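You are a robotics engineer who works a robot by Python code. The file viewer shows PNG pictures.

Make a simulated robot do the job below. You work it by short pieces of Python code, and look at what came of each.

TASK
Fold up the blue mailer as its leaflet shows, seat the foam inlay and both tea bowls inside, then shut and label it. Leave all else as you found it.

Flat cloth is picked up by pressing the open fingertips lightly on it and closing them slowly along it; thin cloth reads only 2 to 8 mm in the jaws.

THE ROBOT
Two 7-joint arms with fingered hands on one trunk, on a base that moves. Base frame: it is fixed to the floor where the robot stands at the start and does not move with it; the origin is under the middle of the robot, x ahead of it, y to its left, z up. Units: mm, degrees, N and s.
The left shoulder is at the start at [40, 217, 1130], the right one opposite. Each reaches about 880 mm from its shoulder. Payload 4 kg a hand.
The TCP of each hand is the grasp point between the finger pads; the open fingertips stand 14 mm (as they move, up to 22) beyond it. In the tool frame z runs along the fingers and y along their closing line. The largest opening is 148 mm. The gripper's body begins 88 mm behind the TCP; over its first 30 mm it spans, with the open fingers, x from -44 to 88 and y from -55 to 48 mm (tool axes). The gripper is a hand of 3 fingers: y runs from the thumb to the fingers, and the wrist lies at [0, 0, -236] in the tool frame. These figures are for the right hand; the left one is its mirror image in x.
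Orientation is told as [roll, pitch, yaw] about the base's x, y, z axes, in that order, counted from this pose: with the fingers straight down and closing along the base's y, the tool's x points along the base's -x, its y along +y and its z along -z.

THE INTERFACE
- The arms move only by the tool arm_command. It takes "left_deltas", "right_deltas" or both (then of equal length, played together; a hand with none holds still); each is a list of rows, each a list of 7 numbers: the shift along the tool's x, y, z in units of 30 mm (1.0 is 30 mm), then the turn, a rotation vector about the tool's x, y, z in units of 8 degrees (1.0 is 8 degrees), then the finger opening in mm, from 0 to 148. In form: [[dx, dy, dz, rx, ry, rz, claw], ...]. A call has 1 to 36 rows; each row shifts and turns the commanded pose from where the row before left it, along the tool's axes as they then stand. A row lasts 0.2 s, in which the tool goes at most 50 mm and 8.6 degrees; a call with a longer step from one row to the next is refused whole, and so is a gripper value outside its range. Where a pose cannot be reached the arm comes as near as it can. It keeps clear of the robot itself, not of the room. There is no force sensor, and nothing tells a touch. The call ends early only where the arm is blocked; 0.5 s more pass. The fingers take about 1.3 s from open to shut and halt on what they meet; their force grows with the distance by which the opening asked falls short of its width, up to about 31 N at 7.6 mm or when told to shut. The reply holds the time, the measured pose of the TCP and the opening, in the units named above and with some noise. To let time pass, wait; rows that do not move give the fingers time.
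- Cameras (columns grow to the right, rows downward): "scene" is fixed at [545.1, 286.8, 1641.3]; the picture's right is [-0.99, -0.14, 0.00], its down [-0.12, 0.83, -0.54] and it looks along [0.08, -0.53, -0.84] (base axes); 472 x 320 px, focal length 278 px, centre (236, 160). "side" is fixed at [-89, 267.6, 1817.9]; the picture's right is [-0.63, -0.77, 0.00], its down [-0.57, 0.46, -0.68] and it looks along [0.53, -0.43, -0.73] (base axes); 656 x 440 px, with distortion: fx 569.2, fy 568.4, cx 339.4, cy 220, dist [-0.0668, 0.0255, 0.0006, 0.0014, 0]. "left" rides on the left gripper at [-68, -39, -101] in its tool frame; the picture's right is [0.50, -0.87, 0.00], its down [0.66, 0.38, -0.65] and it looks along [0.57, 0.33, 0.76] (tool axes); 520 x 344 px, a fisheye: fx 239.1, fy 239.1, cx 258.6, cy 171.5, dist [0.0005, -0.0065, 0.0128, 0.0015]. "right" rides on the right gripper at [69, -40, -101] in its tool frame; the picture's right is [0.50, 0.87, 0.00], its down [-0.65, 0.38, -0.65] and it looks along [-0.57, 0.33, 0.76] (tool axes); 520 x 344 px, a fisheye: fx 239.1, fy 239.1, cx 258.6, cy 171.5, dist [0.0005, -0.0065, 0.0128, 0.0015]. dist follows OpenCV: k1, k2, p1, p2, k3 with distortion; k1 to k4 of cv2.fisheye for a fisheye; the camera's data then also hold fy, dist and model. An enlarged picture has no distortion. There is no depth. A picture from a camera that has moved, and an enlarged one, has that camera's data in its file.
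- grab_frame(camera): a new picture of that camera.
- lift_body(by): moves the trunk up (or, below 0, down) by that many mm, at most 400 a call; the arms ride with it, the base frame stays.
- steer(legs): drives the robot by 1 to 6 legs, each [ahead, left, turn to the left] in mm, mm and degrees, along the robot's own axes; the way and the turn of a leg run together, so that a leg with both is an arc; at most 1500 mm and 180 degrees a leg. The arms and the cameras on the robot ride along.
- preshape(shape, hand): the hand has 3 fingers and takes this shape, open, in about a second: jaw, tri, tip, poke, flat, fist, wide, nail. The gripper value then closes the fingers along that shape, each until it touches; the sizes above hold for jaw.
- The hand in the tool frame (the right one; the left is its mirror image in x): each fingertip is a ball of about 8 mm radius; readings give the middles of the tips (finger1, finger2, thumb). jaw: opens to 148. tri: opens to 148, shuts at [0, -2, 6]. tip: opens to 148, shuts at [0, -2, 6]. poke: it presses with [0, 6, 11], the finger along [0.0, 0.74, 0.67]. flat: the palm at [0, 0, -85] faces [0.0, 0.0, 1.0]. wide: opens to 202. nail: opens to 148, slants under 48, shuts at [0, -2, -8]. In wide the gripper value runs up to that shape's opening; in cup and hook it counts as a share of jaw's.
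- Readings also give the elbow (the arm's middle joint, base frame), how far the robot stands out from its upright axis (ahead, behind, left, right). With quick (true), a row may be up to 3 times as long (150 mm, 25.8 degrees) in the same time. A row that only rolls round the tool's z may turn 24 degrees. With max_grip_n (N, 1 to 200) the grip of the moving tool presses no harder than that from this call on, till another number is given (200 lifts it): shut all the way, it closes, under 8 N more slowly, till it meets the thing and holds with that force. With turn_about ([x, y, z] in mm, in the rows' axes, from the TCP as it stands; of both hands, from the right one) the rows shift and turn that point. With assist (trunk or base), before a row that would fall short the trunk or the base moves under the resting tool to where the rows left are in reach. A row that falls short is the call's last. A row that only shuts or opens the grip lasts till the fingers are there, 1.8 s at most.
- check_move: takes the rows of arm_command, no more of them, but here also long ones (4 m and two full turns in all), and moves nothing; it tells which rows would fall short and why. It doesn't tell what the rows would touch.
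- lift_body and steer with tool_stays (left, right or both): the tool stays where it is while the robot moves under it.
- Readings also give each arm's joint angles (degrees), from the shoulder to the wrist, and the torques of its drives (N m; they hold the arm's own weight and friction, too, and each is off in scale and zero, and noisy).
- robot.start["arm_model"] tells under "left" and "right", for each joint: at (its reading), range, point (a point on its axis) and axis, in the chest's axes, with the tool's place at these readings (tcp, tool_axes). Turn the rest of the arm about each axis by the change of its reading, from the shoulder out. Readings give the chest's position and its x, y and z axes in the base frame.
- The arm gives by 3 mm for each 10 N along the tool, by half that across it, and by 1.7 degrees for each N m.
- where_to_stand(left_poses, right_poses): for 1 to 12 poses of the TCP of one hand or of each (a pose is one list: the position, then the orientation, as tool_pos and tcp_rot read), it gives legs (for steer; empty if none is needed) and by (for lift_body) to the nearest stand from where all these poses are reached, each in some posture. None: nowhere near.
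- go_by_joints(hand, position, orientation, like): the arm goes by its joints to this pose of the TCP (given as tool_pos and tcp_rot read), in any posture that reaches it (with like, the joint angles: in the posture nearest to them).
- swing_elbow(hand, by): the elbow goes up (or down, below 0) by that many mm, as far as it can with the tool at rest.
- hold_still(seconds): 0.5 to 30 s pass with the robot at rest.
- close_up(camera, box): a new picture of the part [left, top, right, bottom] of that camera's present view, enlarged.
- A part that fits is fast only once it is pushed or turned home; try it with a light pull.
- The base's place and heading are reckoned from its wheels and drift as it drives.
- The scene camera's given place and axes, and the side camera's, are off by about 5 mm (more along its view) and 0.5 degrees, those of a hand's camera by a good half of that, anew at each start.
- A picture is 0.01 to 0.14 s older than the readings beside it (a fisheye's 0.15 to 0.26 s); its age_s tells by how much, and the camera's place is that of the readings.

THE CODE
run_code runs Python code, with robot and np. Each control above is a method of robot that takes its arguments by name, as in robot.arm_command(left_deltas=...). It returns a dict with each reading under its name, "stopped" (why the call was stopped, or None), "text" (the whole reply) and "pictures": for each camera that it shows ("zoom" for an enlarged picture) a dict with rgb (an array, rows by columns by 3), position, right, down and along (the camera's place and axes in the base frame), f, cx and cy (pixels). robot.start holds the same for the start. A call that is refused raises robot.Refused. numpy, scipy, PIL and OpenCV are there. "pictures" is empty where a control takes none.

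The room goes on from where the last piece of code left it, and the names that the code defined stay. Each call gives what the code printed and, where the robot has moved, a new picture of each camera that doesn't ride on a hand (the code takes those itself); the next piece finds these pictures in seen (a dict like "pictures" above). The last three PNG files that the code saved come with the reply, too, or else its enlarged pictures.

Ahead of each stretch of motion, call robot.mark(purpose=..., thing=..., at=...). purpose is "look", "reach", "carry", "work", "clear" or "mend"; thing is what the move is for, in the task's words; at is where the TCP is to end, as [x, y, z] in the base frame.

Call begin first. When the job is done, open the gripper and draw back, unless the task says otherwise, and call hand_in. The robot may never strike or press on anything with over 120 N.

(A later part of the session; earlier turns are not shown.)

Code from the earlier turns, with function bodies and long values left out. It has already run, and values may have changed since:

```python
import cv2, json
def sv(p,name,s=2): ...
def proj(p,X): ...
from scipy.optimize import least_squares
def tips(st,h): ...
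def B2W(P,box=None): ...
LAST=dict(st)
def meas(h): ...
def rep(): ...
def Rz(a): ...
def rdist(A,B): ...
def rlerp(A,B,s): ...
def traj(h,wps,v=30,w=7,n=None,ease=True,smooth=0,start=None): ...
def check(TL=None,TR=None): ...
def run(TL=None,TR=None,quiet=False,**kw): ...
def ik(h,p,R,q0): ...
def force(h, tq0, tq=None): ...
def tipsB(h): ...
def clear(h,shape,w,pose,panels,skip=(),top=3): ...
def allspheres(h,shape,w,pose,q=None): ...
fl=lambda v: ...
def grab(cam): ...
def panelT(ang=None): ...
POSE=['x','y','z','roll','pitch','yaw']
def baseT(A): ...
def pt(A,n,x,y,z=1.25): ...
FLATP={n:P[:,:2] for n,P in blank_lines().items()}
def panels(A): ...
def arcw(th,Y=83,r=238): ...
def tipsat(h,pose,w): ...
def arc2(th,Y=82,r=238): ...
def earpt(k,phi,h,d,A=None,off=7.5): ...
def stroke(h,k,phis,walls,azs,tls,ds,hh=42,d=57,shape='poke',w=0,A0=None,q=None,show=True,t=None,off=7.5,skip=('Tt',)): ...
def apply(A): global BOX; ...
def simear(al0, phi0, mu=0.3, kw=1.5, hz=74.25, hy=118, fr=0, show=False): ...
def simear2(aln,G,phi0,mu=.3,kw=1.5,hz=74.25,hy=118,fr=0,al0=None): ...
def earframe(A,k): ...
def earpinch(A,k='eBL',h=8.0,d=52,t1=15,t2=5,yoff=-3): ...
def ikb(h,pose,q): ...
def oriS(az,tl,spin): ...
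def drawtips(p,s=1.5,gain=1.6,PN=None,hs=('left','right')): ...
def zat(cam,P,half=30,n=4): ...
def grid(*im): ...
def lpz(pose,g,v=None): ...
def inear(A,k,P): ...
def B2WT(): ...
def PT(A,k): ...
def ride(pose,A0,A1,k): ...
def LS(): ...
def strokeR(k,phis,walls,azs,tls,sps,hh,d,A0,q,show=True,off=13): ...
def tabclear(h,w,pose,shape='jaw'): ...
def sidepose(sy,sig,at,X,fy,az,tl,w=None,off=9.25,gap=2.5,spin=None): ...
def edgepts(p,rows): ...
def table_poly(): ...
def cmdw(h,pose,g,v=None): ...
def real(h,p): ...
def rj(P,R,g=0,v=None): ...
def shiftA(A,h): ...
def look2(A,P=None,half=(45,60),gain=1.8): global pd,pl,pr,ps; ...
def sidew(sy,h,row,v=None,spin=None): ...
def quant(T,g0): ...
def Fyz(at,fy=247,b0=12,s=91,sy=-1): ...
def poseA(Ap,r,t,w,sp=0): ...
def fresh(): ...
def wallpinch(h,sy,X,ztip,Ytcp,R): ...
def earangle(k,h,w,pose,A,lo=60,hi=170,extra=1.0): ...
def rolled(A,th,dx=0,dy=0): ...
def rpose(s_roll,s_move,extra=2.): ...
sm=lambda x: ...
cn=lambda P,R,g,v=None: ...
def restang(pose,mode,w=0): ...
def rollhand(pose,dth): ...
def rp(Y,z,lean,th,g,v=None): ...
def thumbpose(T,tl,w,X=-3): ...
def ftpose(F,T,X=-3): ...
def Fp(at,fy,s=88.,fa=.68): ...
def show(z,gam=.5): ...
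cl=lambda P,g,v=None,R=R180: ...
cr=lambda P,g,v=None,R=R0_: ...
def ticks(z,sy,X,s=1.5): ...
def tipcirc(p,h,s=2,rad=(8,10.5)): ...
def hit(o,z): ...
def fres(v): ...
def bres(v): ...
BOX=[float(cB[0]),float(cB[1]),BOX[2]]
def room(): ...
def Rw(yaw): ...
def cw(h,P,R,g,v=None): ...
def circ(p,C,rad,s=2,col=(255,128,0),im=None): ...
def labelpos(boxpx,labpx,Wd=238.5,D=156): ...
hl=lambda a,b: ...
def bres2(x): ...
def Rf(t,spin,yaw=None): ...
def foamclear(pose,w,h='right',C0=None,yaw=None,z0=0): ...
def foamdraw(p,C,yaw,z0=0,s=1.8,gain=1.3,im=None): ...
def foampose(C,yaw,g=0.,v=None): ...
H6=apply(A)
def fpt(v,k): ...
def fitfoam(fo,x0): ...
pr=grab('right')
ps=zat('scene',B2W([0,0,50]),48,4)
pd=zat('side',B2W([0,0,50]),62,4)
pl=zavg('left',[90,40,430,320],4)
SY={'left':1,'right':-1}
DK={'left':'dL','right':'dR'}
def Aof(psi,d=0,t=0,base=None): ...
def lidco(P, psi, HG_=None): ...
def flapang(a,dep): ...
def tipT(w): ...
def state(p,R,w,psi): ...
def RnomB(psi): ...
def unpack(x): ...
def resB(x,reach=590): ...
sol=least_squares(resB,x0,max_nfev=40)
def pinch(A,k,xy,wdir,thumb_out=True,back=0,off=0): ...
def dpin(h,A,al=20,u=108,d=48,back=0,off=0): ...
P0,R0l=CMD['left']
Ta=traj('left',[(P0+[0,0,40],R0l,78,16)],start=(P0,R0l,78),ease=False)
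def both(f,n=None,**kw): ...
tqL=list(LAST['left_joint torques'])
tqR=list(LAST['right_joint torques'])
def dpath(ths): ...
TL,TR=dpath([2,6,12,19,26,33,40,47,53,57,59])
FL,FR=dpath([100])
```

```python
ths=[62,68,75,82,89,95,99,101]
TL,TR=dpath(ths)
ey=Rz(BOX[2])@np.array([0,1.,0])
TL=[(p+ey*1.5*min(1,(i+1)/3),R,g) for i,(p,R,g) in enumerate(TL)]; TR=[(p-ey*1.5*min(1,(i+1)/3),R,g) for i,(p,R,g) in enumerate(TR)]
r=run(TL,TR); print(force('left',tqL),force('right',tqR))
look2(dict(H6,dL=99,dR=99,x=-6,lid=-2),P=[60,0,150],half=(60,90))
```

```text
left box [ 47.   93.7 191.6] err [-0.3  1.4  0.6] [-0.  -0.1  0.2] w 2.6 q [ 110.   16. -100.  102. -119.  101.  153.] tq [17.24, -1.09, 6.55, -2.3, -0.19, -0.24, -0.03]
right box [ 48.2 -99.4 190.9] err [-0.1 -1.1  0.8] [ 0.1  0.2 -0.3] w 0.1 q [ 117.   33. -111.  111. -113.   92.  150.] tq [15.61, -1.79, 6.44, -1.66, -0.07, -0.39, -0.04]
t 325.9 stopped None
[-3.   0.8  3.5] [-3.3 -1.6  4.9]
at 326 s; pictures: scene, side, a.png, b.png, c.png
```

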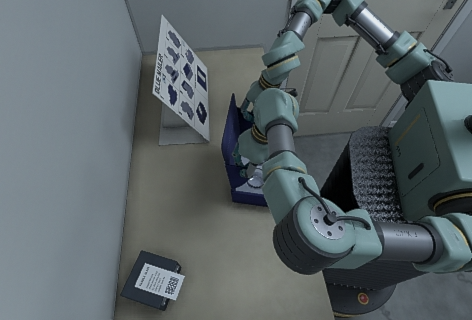

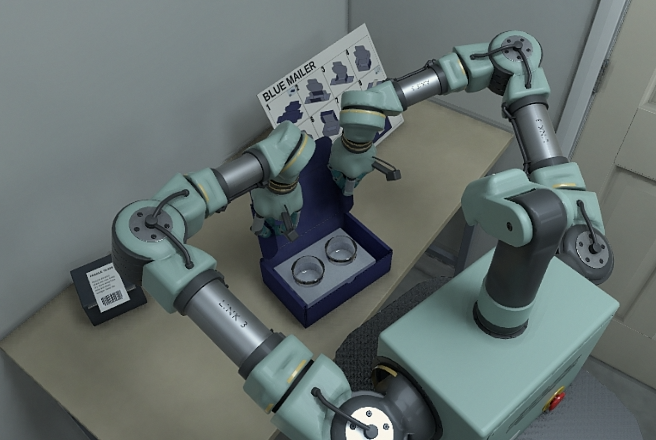

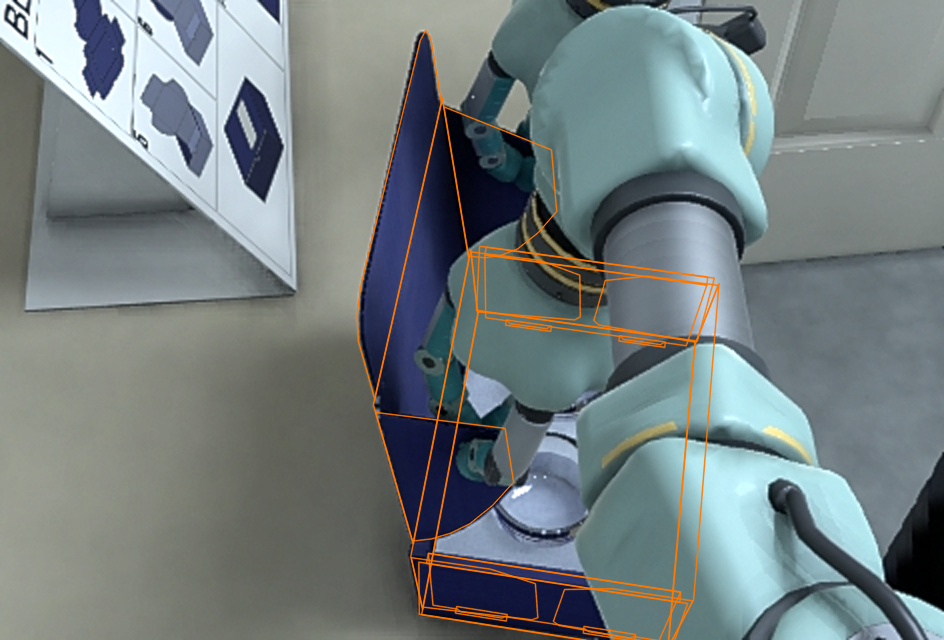

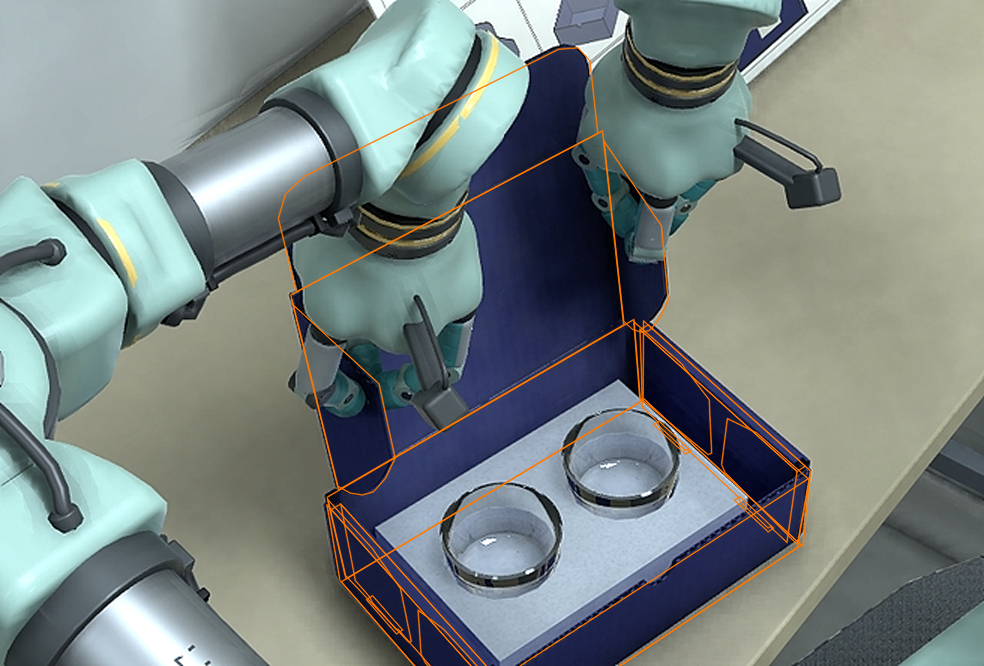

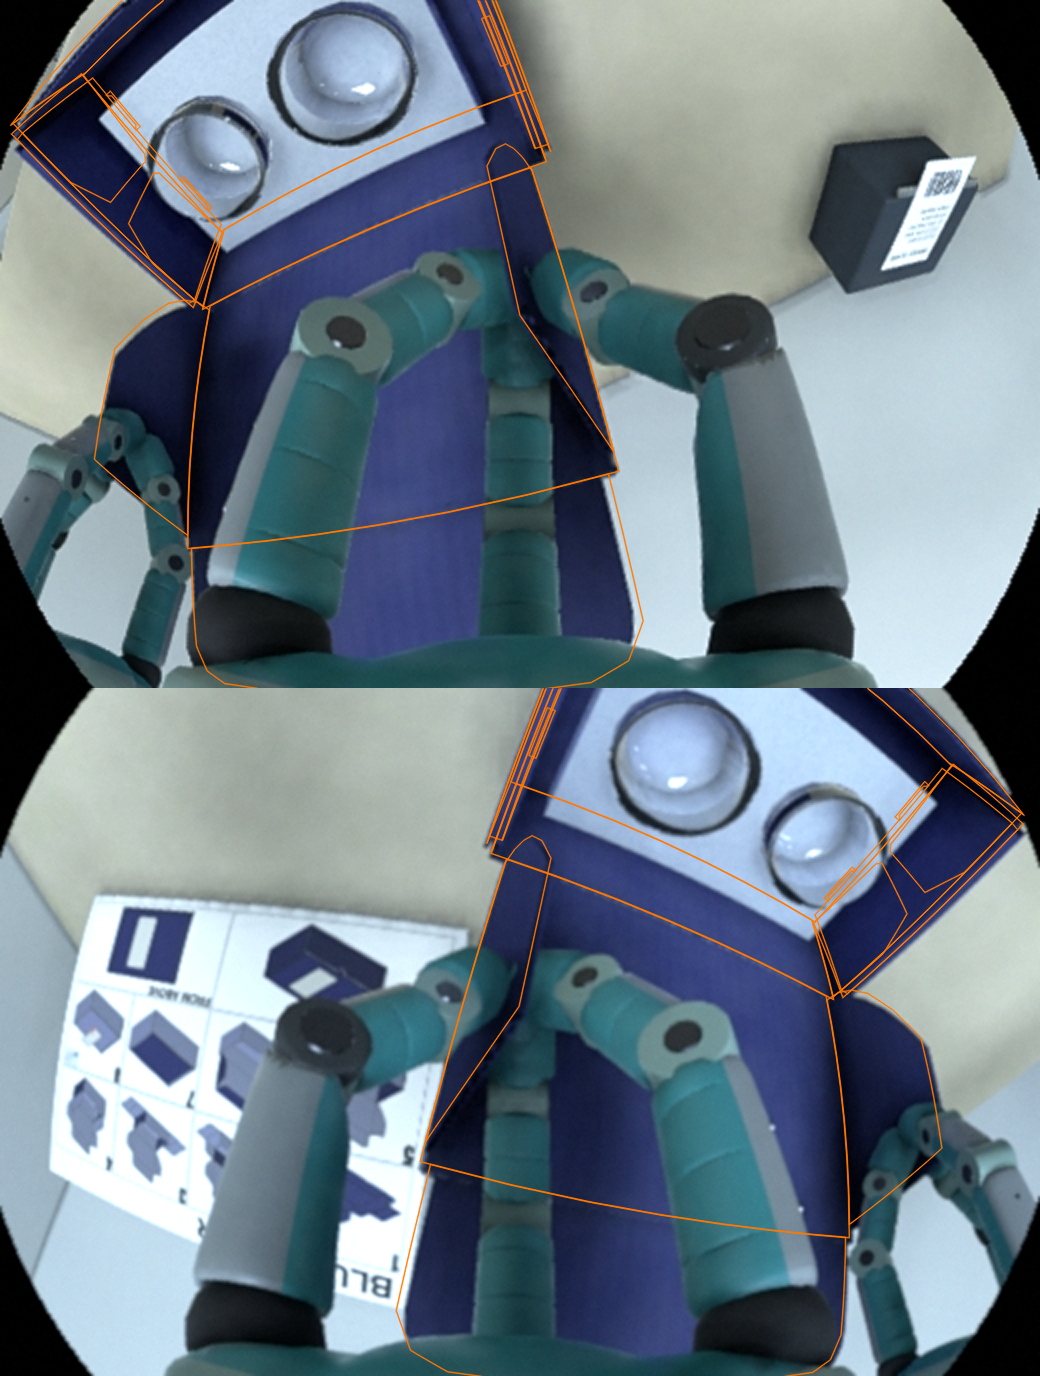

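```python
H7=dict(H6,dL=45,dR=45,x=-5)
def tpin(h,A,al=45,yp=60,d=48,out=True,back=0,off=0):
    return pinch(A,'tuck',(298+d,SY[h]*yp),(np.cos(np.radians(al)),SY[h]*np.sin(np.radians(al))),out,back,off)
def mirror(p,R): return p*[1,-1,1],np.diag([1,-1,1])@R@np.diag([-1,1,1])
def KW(h,pR):
    p,R=pR if h=='left' else mirror(*pR); return B2W(p),Rz(BOX[2])@R
wB,PP=unpack(sol.x)
for h in SY:
  for out in(True,False):
    for al in(35,50):
        q=np.array(LAST[h+'_joint angles']); ps0=dpin(h,dict(H7,dL=55,dR=55),back=45)
        seq=[ps0,tpin(h,H7,al,out=out,back=45)]+[tpin(h,dict(H7,tuck=t),al,out=out) for t in(0,50,105)]+[tpin(h,dict(H7,tuck=65),al,out=out,back=45),KW(h,PP[0])]
        print(h,out,al,'rot',[round(rdist(a[1],b[1])) for a,b in zip(seq[:-1],seq[1:])])
        prev=meas(h)
        for i,s in enumerate(seq):
            for f in np.linspace(.125,1,8): q,e,el=ik(h,prev[0]*(1-f)+s[0]*f,rlerp(prev[1],s[1],f),q)
            prev=s
            if i in(2,4,6): print('   ',i,q.round(0),round(e,1),'wrist',(s[0]-236*s[1][:,2]).round(0),clear(h,'jaw',30 if i<6 else wB,s,panels(dict(H7,tuck=[0,0,0,50,105,65,48][i])),skip=[('',['tuck'])],top=1))
```

```text
left True 35 rot [57, 0, 50, 55, 40, 167]
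    2 [103.  23. -87.  73. -83.  91.  24.] 0.0 wrist [ 639.    4. 1269.] [(29.9, 'Bt', 'lid')]
    4 [  53.   34.  -61.  144. -164.   84.   36.] 192.7 wrist [378.   9. 978.] [(15.7, 'Bm', 'dL')]
    6 [  74.   21.  -44.   63. -116.  122.  117.] 0.2 wrist [ 685.  100. 1171.] [(8.7, 'Tt', 'dL')]
left True 50 rot [62, 0, 50, 55, 40, 172]
    2 [ 93.  29. -78.  78. -77.  81.  25.] 0.0 wrist [ 636.   51. 1227.] [(26.4, 'Bt', 'lid')]
    4 [  31.   34.  -43.  127. -164.   27.   11.] 0.0 wrist [421.  55. 986.] [(2.5, 'Bm', 'dL')]
    6 [  78.   24.  -55.   63. -102.  113.  120.] 0.0 wrist [ 685.  100. 1171.] [(8.7, 'Tt', 'dL')]
left False 35 rot [132, 0, 50, 55, 40, 59]
    2 [ 130.    8. -147.   71.  -13.   71.  172.] 7.7 wrist [ 644.    4. 1269.] [(29.9, 'At', 'lid')]
    4 [ 104.   17. -147.  133.   -2. -115.  168.] 0.1 wrist [378.   9. 983.] [(29.9, 'At', 'lid')]
    6 [ 100.   28. -105.   63.  -52.   88.  113.] 0.0 wrist [ 685.  100. 1171.] [(8.7, 'Tt', 'dL')]
left False 50 rot [136, 0, 50, 55, 40, 49]
    2 [ 123.   20. -137.   77.  -11.   63.  172.] 0.0 wrist [ 641.   51. 1226.] [(26.4, 'At', 'lid')]
    4 [ 106.   27. -147.  127.  -33.  -83.  162.] 0.0 wrist [420.  55. 991.] [(26.4, 'At', 'lid')]
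    6 [ 95.  29. -93.  63. -63.  92. 117.] 0.0 wrist [ 685.  100. 1171.] [(8.7, 'Tt', 'dL')]
right True 35 rot [57, 0, 50, 55, 40, 167]
    2 [108.  37. -98.  76. -74.  92.  13.] 0.1 wrist [ 631. -393. 1269.] [(29.9, 'At', 'lid')]
    4 [   8.   25.  -11.  135. -155.   39.  -15.] 0.0 wrist [ 371. -388.  978.] [(15.7, 'Am', 'dR')]
    6 [  68.   24.  -18.   60. -162.  164.   80.] 0.2 wrist [ 674. -491. 1171.] [(8.7, 'Tt', 'dR')]
right True 50 rot [62, 0, 50, 55, 40, 172]
    2 [100.  43. -90.  79. -66.  84.  11.] 0.1 wrist [ 627. -440. 1227.] [(26.4, 'At', 'lid')]
    4 [  28.   56.  -41.  126. -164.    7.   33.] 0.1 wrist [ 412. -436.  986.] [(2.5, 'Am', 'dR')]
    6 [ 106.   37. -119.   60.  -46.   97.   97.] 0.0 wrist [ 674. -491. 1171.] [(8.7, 'Tt', 'dR')]
right False 35 rot [132, 0, 50, 55, 40, 59]
    2 [ 129.   25. -144.   75.  -29.   77.  172.] 0.0 wrist [ 636. -393. 1269.] [(29.9, 'Bt', 'lid')]
    4 [  75.   58. -108.  136.  -35.  -62.  127.] 0.0 wrist [ 370. -388.  983.] [(29.9, 'Bt', 'lid')]
    6 [  81.   37.  -61.   60.  164. -119.    8.] 0.2 wrist [ 674. -491. 1171.] [(8.7, 'Tt', 'dR')]
right False 50 rot [136, 0, 50, 55, 40, 49]
    2 [ 121.   36. -131.   77.  -29.   73.  172.] 0.1 wrist [ 632. -440. 1226.] [(26.4, 'Bt', 'lid')]
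    4 [ 107.   52. -147.  127.  -59.  -63.  163.] 0.0 wrist [ 411. -436.  991.] [(26.4, 'Bt', 'lid')]
    6 [ 100.   39. -105.   60.  -58.  100.  102.] 0.0 wrist [ 674. -491. 1171.] [(8.7, 'Tt', 'dR')]
at 326 s; pictures: none, as the robot has not moved
```

```python
def tpin(h,A,al=45,yp=60,d=48,roll=0,back=0,off=0):
    M=PT(A,'tuck'); z=-np.array([np.cos(np.radians(al)),SY[h]*np.sin(np.radians(al)),0.]); y=np.array([0,0,1.]); R=M[:3,:3]@np.c_[np.cross(y,z),y,z]
    sg=1 if (roll//60)%2==0 else -1
    P=(M@[298+d,SY[h]*yp,1.25+off,1])[:3]; return P-R@np.array([0,-2.5*sg,6+back]),R@Rz(roll*-SY[h])
def pathq(h,seq,q=None,prev=None,n=8):
    q=np.array(LAST[h+'_joint angles']) if q is None else q; prev=prev or meas(h); out=[]
    for s in seq:
        em=0
        for f in np.linspace(1/n,1,n): q,e,el=ik(h,prev[0]*(1-f)+s[0]*f,rlerp(prev[1],s[1],f),q); em=max(em,e)
        prev=s; out.append((q.round(0),round(em,1),el.round(0)))
    return out
for h in SY:
  for roll in(60,120):
    for al in(45,60):
        ps0=dpin(h,dict(H7,dL=55,dR=55),back=45)
        seq=[ps0,tpin(h,H7,al,roll=roll,back=45)]+[tpin(h,dict(H7,tuck=t),al,roll=roll) for t in(0,50,105)]+[tpin(h,dict(H7,tuck=65),al,roll=roll,back=45),KW(h,PP[0])]
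        print(h,roll,al,'rot',[round(rdist(a[1],b[1])) for a,b in zip(seq[:-1],seq[1:])])
        for i,(s,o) in enumerate(zip(seq,pathq(h,seq))):
            if i in(2,3,4,6): print('   ',i,*o,'wrist',(s[0]-236*s[1][:,2]).round(0),clear(h,'jaw',30 if i<6 else wB,s,panels(dict(H7,tuck=[0,0,0,50,105,65,48][i])),skip=[('',['tuck'])],top=1))
```

```text
left 60 45 rot [38, 0, 50, 55, 40, 117]
    2 [ 97.  27. -81.  75. -79.  85.  84.] 0.0 [ 442.  221. 1178.] wrist [ 642.   36. 1242.] [(27.4, 'Tt', 'lid')]
    3 [  93.   42.  -84.  123. -130.   50.  121.] 0.2 [ 394.  308. 1150.] wrist [ 467.   40. 1180.] [(27.4, 'Tt', 'lid')]
    4 [  22.   23.  -31.  130. -162.   39.   53.] 5.1 [255. 212. 826.] wrist [405.  41. 988.] [(27.4, 'Tt', 'lid')]
    6 [  68.   10.  -16.   63. -161.  153.   96.] 0.1 [ 450.  138. 1024.] wrist [ 685.  100. 1171.] [(8.7, 'Tt', 'dL')]
left 60 60 rot [52, 0, 50, 55, 40, 121]
    2 [ 87.  32. -73.  79. -71.  75.  82.] 0.0 [ 431.  250. 1126.] wrist [ 639.   75. 1192.] [(24.5, 'Tt', 'lid')]
    3 [  80.   45.  -75.  116. -103.   36.   93.] 0.0 [ 380.  323. 1095.] wrist [ 504.   78. 1145.] [(24.5, 'Tt', 'lid')]
    4 [  48.   44.  -62.  121. -159.    9.   88.] 0.0 [321. 320. 956.] wrist [455.  78. 997.] [(24.5, 'Tt', 'lid')]
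    6 [ 96.  29. -95.  63. -61.  91. 116.] 0.1 [ 439.  231. 1166.] wrist [ 685.  100. 1171.] [(8.7, 'Tt', 'dL')]
left 120 45 rot [79, 0, 50, 55, 40, 70]
    2 [ 97.  27. -81.  76. -79.  85. 145.] 0.0 [ 440.  224. 1177.] wrist [ 637.   37. 1242.] [(27.4, 'Tt', 'lid')]
    3 [  82.   41.  -70.  124. -133.   61.  172.] 0.0 [ 398.  301. 1102.] wrist [ 464.   40. 1177.] [(27.4, 'Tt', 'lid')]
    4 [  21.   23.  -31.  129. -162.   38.  113.] 4.8 [253. 213. 825.] wrist [406.  41. 983.] [(6.6, 'Tm', 'dL')]
    6 [  69.   13.  -23.   63. -147.  144.  104.] 0.2 [ 449.  153. 1031.] wrist [ 685.  100. 1171.] [(8.7, 'Tt', 'dL')]
left 120 60 rot [87, 0, 50, 55, 40, 70]
    2 [ 88.  32. -75.  81. -69.  73. 143.] 0.0 [ 429.  255. 1130.] wrist [ 634.   75. 1192.] [(24.5, 'Tt', 'lid')]
    3 [  82.   46.  -77.  117. -103.   34.  155.] 0.0 [ 378.  325. 1100.] wrist [ 500.   78. 1141.] [(18.9, 'Tm', 'dL')]
    4 [  47.   44.  -62.  121. -161.    8.  150.] 0.1 [320. 320. 955.] wrist [456.  78. 992.] [(-7.6, 'Tp', 'dL')]
    6 [ 100.   28. -104.   63.  -53.   88.  113.] 0.2 [ 438.  229. 1184.] wrist [ 685.  100. 1171.] [(8.7, 'Tt', 'dL')]
right 60 45 rot [38, 0, 50, 55, 40, 117]
    2 [105.  40. -96.  76. -66.  86.  70.] 0.1 [ 393. -564. 1207.] wrist [ 633. -426. 1242.] [(27.4, 'Tt', 'lid')]
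    3 [ 103.   61.  -98.  124. -106.   36.  103.] 0.1 [ 303. -654. 1178.] wrist [ 459. -422. 1180.] [(27.4, 'Tt', 'lid')]
    4 [  21.   50.  -32.  130. -164.   17.   84.] 0.1 [ 215. -620.  914.] wrist [ 396. -421.  988.] [(27.4, 'Tt', 'lid')]
    6 [ 94.  40. -92.  60. -69. 105. 105.] 0.2 [ 404. -560. 1157.] wrist [ 674. -491. 1171.] [(8.7, 'Tt', 'dR')]
right 60 60 rot [52, 0, 50, 55, 40, 121]
    2 [ 96.  45. -90.  78. -55.  78.  65.] 0.1 [ 380. -589. 1165.] wrist [ 628. -464. 1192.] [(24.5, 'Tt', 'lid')]
    3 [ 87.  63. -85. 114. -67.  32.  59.] 0.0 [ 298. -661. 1129.] wrist [ 494. -462. 1145.] [(24.5, 'Tt', 'lid')]
    4 [ 28.  54. -35. 119. -63.  19. -11.] 0.1 [ 234. -636.  946.] wrist [ 445. -461.  997.] [(24.5, 'Tt', 'lid')]
    6 [ 97.  39. -99.  60. -63. 102. 103.] 0.2 [ 403. -559. 1170.] wrist [ 674. -491. 1171.] [(8.7, 'Tt', 'dR')]
right 120 45 rot [79, 0, 50, 55, 40, 70]
    2 [106.  41. -98.  78. -64.  84. 130.] 0.1 [ 389. -567. 1213.] wrist [ 628. -426. 1242.] [(27.4, 'Tt', 'lid')]
    3 [ 106.   61. -102.  125. -107.   33.  166.] 0.0 [ 301. -655. 1186.] wrist [ 455. -422. 1177.] [(27.4, 'Tt', 'lid')]
    4 [  20.   50.  -32.  130. -164.   16.  144.] 0.1 [ 214. -619.  912.] wrist [ 397. -421.  983.] [(6.6, 'Tm', 'dR')]
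    6 [ 101.   39. -107.   60.  -56.  100.  101.] 0.1 [ 403. -556. 1185.] wrist [ 674. -491. 1171.] [(8.7, 'Tt', 'dR')]
right 120 60 rot [87, 0, 50, 55, 40, 70]
    2 [ 99.  46. -95.  80. -51.  76. 124.] 0.0 [ 376. -592. 1175.] wrist [ 623. -464. 1192.] [(24.5, 'Tt', 'lid')]
    3 [ 91.  63. -90. 115. -64.  29. 118.] 0.0 [ 296. -662. 1139.] wrist [ 490. -461. 1141.] [(18.9, 'Tm', 'dR')]
    4 [ 28.  54. -35. 119. -61.  19.  46.] 0.1 [ 233. -635.  944.] wrist [ 446. -461.  992.] [(-7.6, 'Tp', 'dR')]
    6 [ 95.  40. -94.  60. -68. 104. 104.] 0.2 [ 404. -560. 1160.] wrist [ 674. -491. 1171.] [(8.7, 'Tt', 'dR')]
at 326 s; pictures: none, as the robot has not moved
```

```python
AL,ROLL,YP=52,60,58
H7=dict(H6,dL=45,dR=45,x=-5)
def relpath(h):
    e=ey*1.5*SY[h]; f=lambda t,b,g: (lambda w:(w[0]+e,w[1],w[2]))(cmdw(h,dpin(h,dict(H6,dL=t,dR=t),off=1.2,back=b),g))
    return [f(99,0,20),f(94,0,36),f(87,0,36),f(79,0,36),f(71,2,36),f(64,8,36),f(59,22,36),f(56,42,40)]
RL,RR=relpath('left'),relpath('right')
K0L=KW('left',(PP[0][0]+[-5,0,0],PP[0][1])); K0Lp=(K0L[0]+Rz(BOX[2])@[-8,38,14],K0L[1])
HT=tpin('right',H7,AL,YP,roll=ROLL,back=52,off=2)
wl=[cmdw('left',(B2W([62,168,250]),rlerp(RL[-1][1],K0Lp[1],.35)),55,22),cmdw('left',K0Lp,69,20)]
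wr=[cmdw('right',(B2W([75,-142,278]),rlerp(RR[-1][1],HT[1],.55)),44,24),cmdw('right',HT,44,18)]
n=max(len(traj('left',wl,start=RL[-1],smooth=1)),len(traj('right',wr,start=RR[-1],smooth=1)))
TL=RL+quant(traj('left',wl,start=RL[-1],smooth=1,n=n),40); TR=RR+quant(traj('right',wr,start=RR[-1],smooth=1,n=n),40)
for h,T in(('left',TL),('right',TR)): print([clear(h,'jaw',t[2],(real(h,t[0]),t[1]),panels(H7),top=1)[0] for t in T[4:]])
fold=[cmdw('right',tpin('right',dict(H7,tuck=t),AL,YP,roll=ROLL),0) for t in list(range(0,106,7))]
print(len(TL),check(TL,TR)); print(check(None,TR[::2]+[TR[-1]]+fold+fold[-4:6:-3]))
print([clear('left','jaw',69,K0Lp,panels(dict(H7,tuck=t)),top=1) for t in(0,25,50,105)])
print([clear('right','jaw',36,tpin('right',dict(H7,tuck=t),AL,YP,roll=ROLL),panels(dict(H7,tuck=t)),skip=[('',['tuck'])],top=1) for t in(0,25,50,105)])
```

```text
[(-6.0, 'Tt', 'dL'), (-0.1, 'Tt', 'dL'), (5.2, 'Tt', 'dL'), (22.1, 'Tt', 'dL'), (22.1, 'At', 'dL'), (22.2, 'Am', 'tuck'), (20.4, 'Am', 'tuck'), (23.8, 'Am', 'tuck'), (28.0, 'Ad', 'tuck'), (30.7, 'At', 'tuck'), (30.6, 'At', 'tuck'), (32.2, 'At', 'tuck'), (34.4, 'At', 'tuck'), (37.3, 'At', 'tuck'), (35.4, 'Tt', 'dL'), (31.8, 'Tt', 'dL'), (27.9, 'Bt', 'tuck'), (25.7, 'Bt', 'tuck')]
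[(-6.0, 'Tt', 'dR'), (-0.1, 'Tt', 'dR'), (5.2, 'Tt', 'dR'), (22.1, 'Tt', 'dR'), (23.9, 'Tt', 'dR'), (25.3, 'Bm', 'tuck'), (21.5, 'Bd', 'tuck'), (17.7, 'Bd', 'tuck'), (14.3, 'Bd', 'tuck'), (11.5, 'Bt', 'tuck'), (8.9, 'Bt', 'tuck'), (8.4, 'Bt', 'tuck'), (8.3, 'Bt', 'tuck'), (11.1, 'Bt', 'tuck'), (15.5, 'Bt', 'tuck'), (15.5, 'Tt', 'tuck'), (13.0, 'Tt', 'tuck'), (12.4, 'Tt', 'tuck')]
22 every row is in reach
left fingertips at the last pose, as now bent (base frame): [[618.0, -48.0, 1040.0], [627.0, -47.0, 1035.0], [616.0, -39.0, 1027.0]]
right fingertips at the last pose, as now bent (base frame): [[619.0, -297.0, 1103.0], [628.0, -294.0, 1108.0], [630.0, -301.0, 1095.0]]
every row is in reach
right fingertips at the last pose, as now bent (base frame): [[575.0, -255.0, 1044.0], [575.0, -252.0, 1055.0], [588.0, -260.0, 1051.0]]
[[(25.7, 'Bt', 'tuck')], [(17.3, 'Bt', 'tuck')], [(22.0, 'Bt', 'tuck')], [(27.8, 'Tt', 'dL')]]
[[(24.7, 'Tt', 'lid')], [(24.7, 'Tt', 'lid')], [(24.7, 'Tt', 'lid')], [(24.7, 'Tt', 'lid')]]
at 326 s; pictures: scene, side
```

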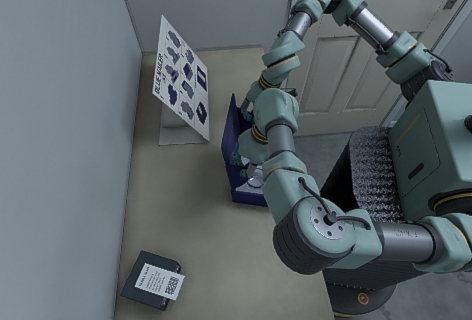

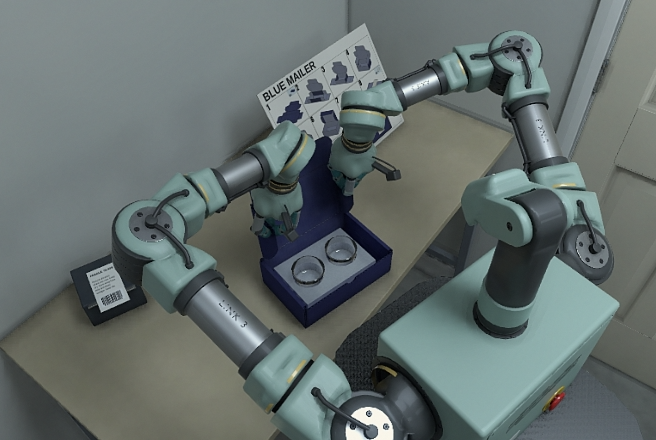

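```python
wr=[cmdw('right',(B2W([76,-153,284]),rlerp(RR[-1][1],HT[1],.55)),44,24),cmdw('right',HT,44,18)]
TR=RR+quant(traj('right',wr,start=RR[-1],smooth=1,n=n),40)
print(min(clear('right','jaw',t[2],(real('right',t[0]),t[1]),panels(H7),top=1)[0] for t in TR[8:]))
robot.mark(purpose='clear',thing='dust flaps of the mailer lid',at=fl(TR[7][0]))
r=run(TL[:8],TR[:8],quiet=True)
robot.mark(purpose='reach',thing='tuck flap of the mailer lid',at=fl(TR[-1][0]))
r=run(TL[8:],TR[8:])
look2(H7,P=[60,0,150],half=(60,90))
```

```text
(12.4, 'Tt', 'tuck')
left box [ 95.5 151.3 236.7] err [ 0.6 -0.7  0.1] [ 0.3 -0.3  0.1] w 68.1 q [ 94.  34. -86.  68. -70.  97. 118.] tq [19.86, -0.96, 6.59, -0.54, 0.68, 0.28, -0.03]
right box [ 102.3 -107.4  302.9] err [ 0.2 -0.2 -1.2] [ 0.   0.  -0.3] w 43.5 q [104.  45. -93.  73. -62.  91.  63.] tq [17.8, -0.74, 6.49, -0.07, 0.63, 0.12, 0.01]
t 332.1 stopped None
at 332 s; pictures: scene, side, a.png, b.png, c.png
```

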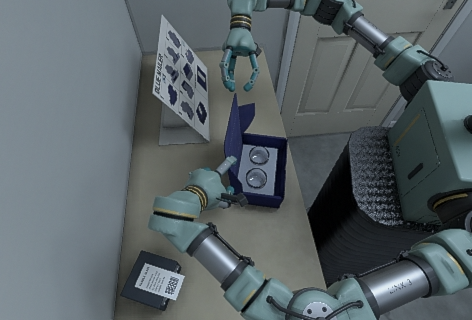

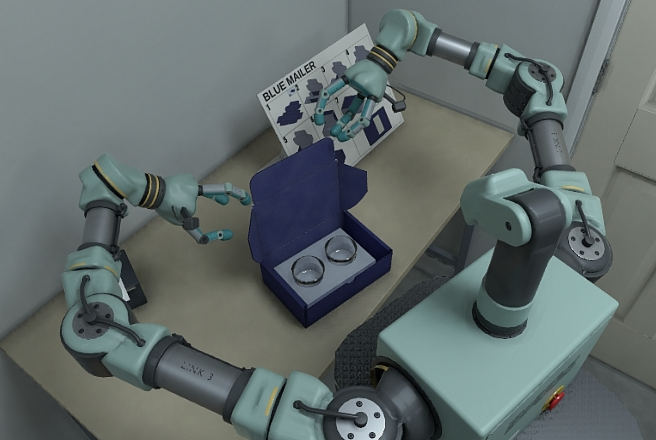

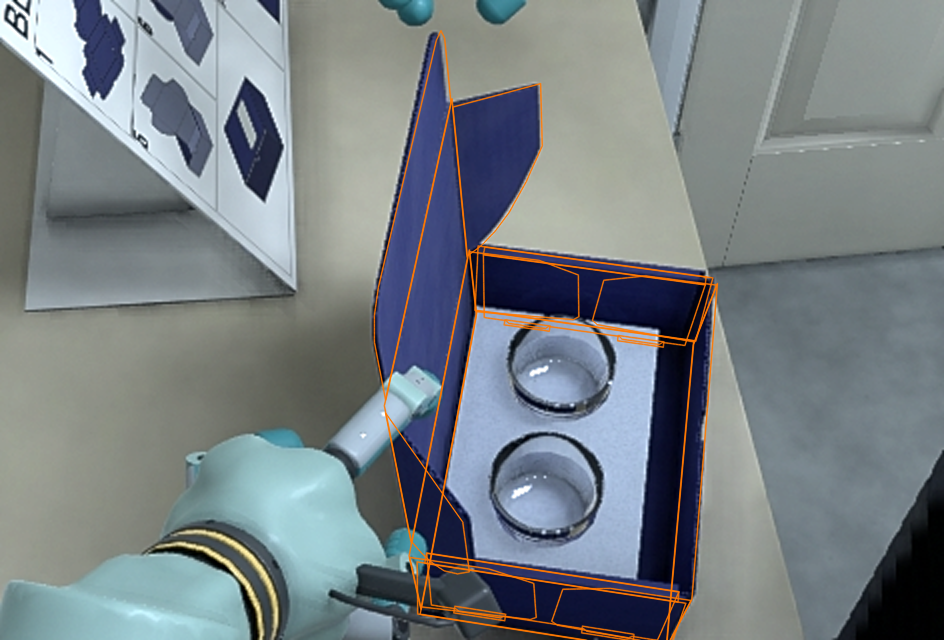

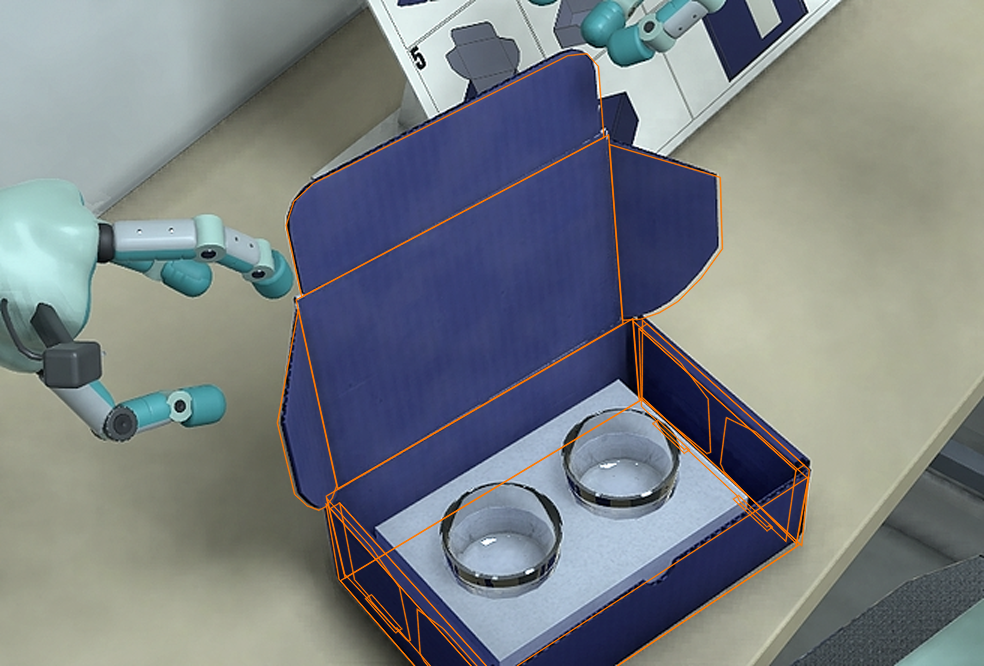

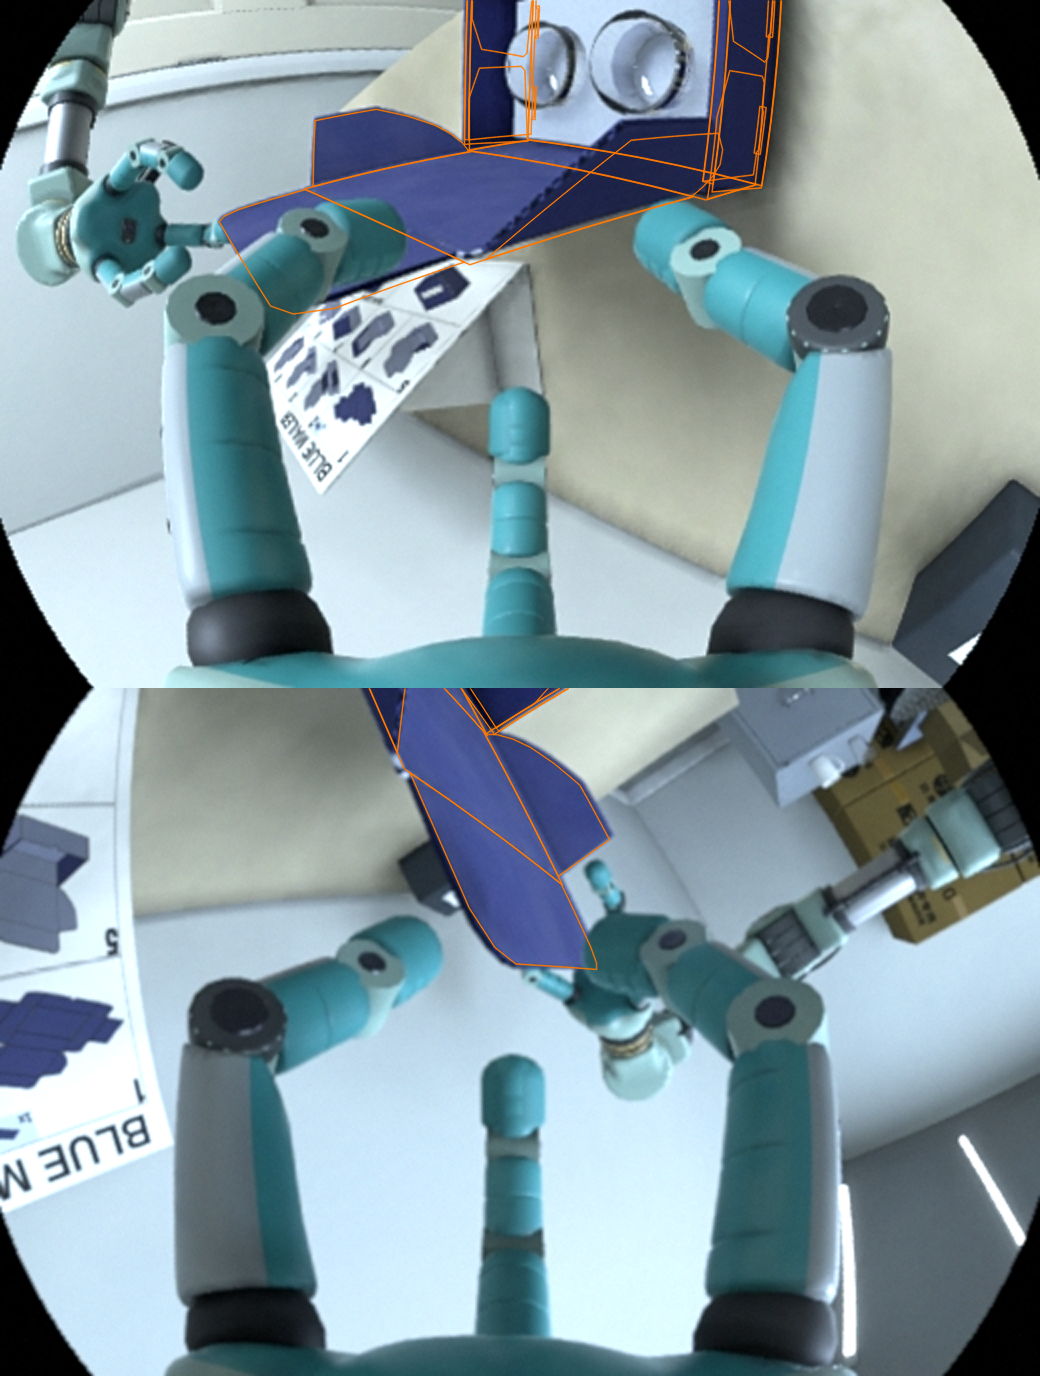

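```python
from scipy.ndimage import map_coordinates
EP=['lid','dL','dR','tuck','back','front','sL','sR','aL','aR']
def edgepts(A,names=EP,step=9):
    out=[]
    for n in names:
        P=FLATP[n]
        for a,b in zip(P,np.roll(P,-1,0)):
            L=np.linalg.norm(b-a)
            if L<8: continue
            k=max(1,int(L/step))
            for s in (np.arange(k)+.5)/k: out.append((n,a+(b-a)*s,(b-a)/L))
    return out
def Tall(A):
    T=panelT({k:v for k,v in A.items() if k not in POSE}); B=B2WT()@baseT(A); return {k:B@v for k,v in T.items()}
def silmeas(A,p,rng=7,names=EP):
    T=Tall(A); H,W=p['rgb'].shape[:2]; S=3; m=np.zeros((H*S,W*S),np.uint8)
    for n,P in FLATP.items():
        if n.startswith('slot'): continue
        Q=np.vstack([np.linspace(P[i],P[(i+1)%len(P)],8) for i in range(len(P))])
        for z in(0,1.25,2.5):
            q=(proj(p,(np.c_[Q,np.full(len(Q),z),np.ones(len(Q))]@T[n].T)[:,:3])+.5)*S-.5
            if np.abs(q).max()<2e4: cv2.fillPoly(m,[np.round(q).astype(np.int32)],1)
    occ=np.zeros((H,W),np.uint8)
    for h in SY:
        X,r_,tg=allspheres(h,'jaw',max(LAST[h+'_width'],0),meas(h),np.array(LAST[h+'_joint angles']))
        for x,rr,t in zip(X,r_,tg):
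            v=x-p['position']; D=np.linalg.norm(v)
            if D<rr+25 or v@p['along']<.15*D: continue
            c=proj(p,x)[0]
            if np.abs(c).max()<5e3: cv2.circle(occ,(int(c[0]),int(c[1])),int(p['f']*np.arcsin(min((rr+4)/D,.9))*1.1),1,-1)
    g=p['rgb'].astype(float); G=g[...,1]; Bl=(g[...,2]-g[...,1])/(g[...,2]+g[...,1]+8); out=[]; ts=np.arange(-rng,rng+.01,.5)
    for n,a,e in edgepts(A,names):
        X=np.array([[*a,0,1],[*a,2.5,1],[*(a+e),0,1]])@T[n].T; q=proj(p,X[:,:3]); t=q[2]-q[0]
        if np.linalg.norm(t)<1e-3: continue
        nn=np.array([-t[1],t[0]])/np.linalg.norm(t)
        for sg in(1,-1):
            N=nn*sg; j=int((q[1]-q[0])@N>0); c=q[j]
            if not(rng+1<c[0]<W-rng-2 and rng+1<c[1]<H-rng-2) or occ[int(c[1]),int(c[0])]: continue
            ins=lambda d: m[int(round((c[1]+N[1]*d+.5)*S-.5)),int(round((c[0]+N[0]*d+.5)*S-.5))]
            if ins(1.5) or ins(4) or ins(rng) or not ins(-3): continue
            xy=c+ts[:,None]*N; v=map_coordinates(G,[xy[:,1],xy[:,0]],order=1); b=map_coordinates(Bl,[xy[:,1],xy[:,0]],order=1)
            dv=v[4:]-v[:-4]; i=int(np.argmax(dv))
            if dv[i]<18 or i<2 or i>len(dv)-3 or b[:i+1].max()<.12 or b[i+4:].min()>.12: continue
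            w_=np.clip(dv[i-2:i+3]-dv[i]*.5,0,None); d=(ts[i:i+5]*w_).sum()/w_.sum()
            out.append((n,np.array([*a,2.5*j,1]),c+d*N,N))
    return out
def silfit(A,free,pics,it=2,rng=7,prior=15,quiet=False,names=EP):
    A=dict(A)
    for _ in range(it):
        M=[(p,silmeas(A,p,rng,names)) for p in pics]; x0=np.array([A.get(k,0) for k in free],float)
        def res(x):
            A.update(zip(free,x)); T=Tall(A); r=[]
            for p,mm in M:
                if not mm: continue
                X=np.array([(T[n]@a)[:3] for n,a,_,_ in mm]); q=proj(p,X); D=np.linalg.norm(X-p['position'],axis=1)
                r+=list(((q-np.array([m_[2] for m_ in mm]))*np.array([m_[3] for m_ in mm])).sum(1)/p['f']*D/(.5+D/600))
            return np.r_[r,(x-x0)/prior]
        s=least_squares(res,x0,loss='soft_l1',f_scale=.7); r=res(s.x)[:-len(free)]
    if not quiet: print({k:round(float(A[k]),1) for k in free},'n',[len(m_) for _,m_ in M],'med',np.median(np.abs(r)).round(2))
    return A
F=silfit(H7,['x','y','yaw','lid','dL','dR','tuck'],[ps,pd],it=3,rng=9)
for h,p in(('left',pl),('right',pr)):
    G=silfit(shiftA(F,h),['x','y','z',DK[h]],[p],it=3,rng=9); print(h,'bias',[round(G[k]-F.get(k,0),1) for k in 'xyz'])
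    G=silfit(shiftA(F,h),['x','y','z','yaw','lid',DK[h]],[p],it=3,rng=9)
    print('   corner',pt(G,'lid',298,106.5*SY[h])-pt(F,'lid',298,106.5*SY[h]))
```

```text
{'x': -3.1, 'y': -2.3, 'yaw': 1.1, 'lid': 0.6, 'dL': 45.9, 'dR': 48.4, 'tuck': -0.1} n [125, 134] med 0.15
{'x': -3.6, 'y': -2.6, 'z': 1.2, 'dL': 42.4} n [97] med 0.26
left bias [np.float64(-0.5), np.float64(-0.3), np.float64(1.2)]
{'x': -2.8, 'y': -3.0, 'z': 1.0, 'yaw': 1.0, 'lid': 1.0, 'dL': 50.0} n [96] med 0.3
   corner [-0.4 -1.   1.1]
{'x': 0.0, 'y': -4.3, 'z': -0.8, 'dR': 53.7} n [45] med 0.27
right bias [np.float64(3.1), np.float64(-2.0), np.float64(-0.8)]
{'x': -1.3, 'y': -9.8, 'z': 1.5, 'yaw': 0.4, 'lid': 0.6, 'dR': 45.2} n [42] med 0.18
   corner [ 0.4 -8.8  1.5]
at 332 s; pictures: none, as the robot has not moved
```

```python
H7=apply(F)
ims=[]
for cam,half in(('side',22),('scene',17)):
    row=[]
    for h in SY:
        z=zat(cam,tips(LAST,h).mean(0),half,6); z['rgb']=show(z,.8); row.append(tipcirc(z,h,1.2,(9.5,)))
    ims.append(np.hstack(row))
W_=max(i.shape[1] for i in ims); sv(np.vstack([np.pad(i,((0,0),(0,W_-i.shape[1]),(0,0))) for i in ims]),'a.png',1)
sv(np.vstack([tipcirc(grab(h),h,2,(9.5,)) for h in SY]),'b.png',1)
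for h in SY: print(h,LAST[h+'_fingertips'],tipsB(h))
```

```text
BOX [ 522.5 -194.8    0.1]
left [[-36.8, 21.1, 6.5], [36.9, 20.4, 5.5], [-0.2, -41.7, 5.9]] [[ 80.1 126.5 264. ]
 [141.6 141.5 226.2]
 [ 79.3 173.6 208.6]]
right [[26.1, 15.0, 4.8], [-25.7, 16.0, 5.5], [0.4, -30.0, 5.4]] [[  73.1 -102.7  302.5]
 [ 119.5  -86.8  319.3]
 [ 115.5 -119.3  277.8]]
at 332 s; pictures: a.png, b.png
```

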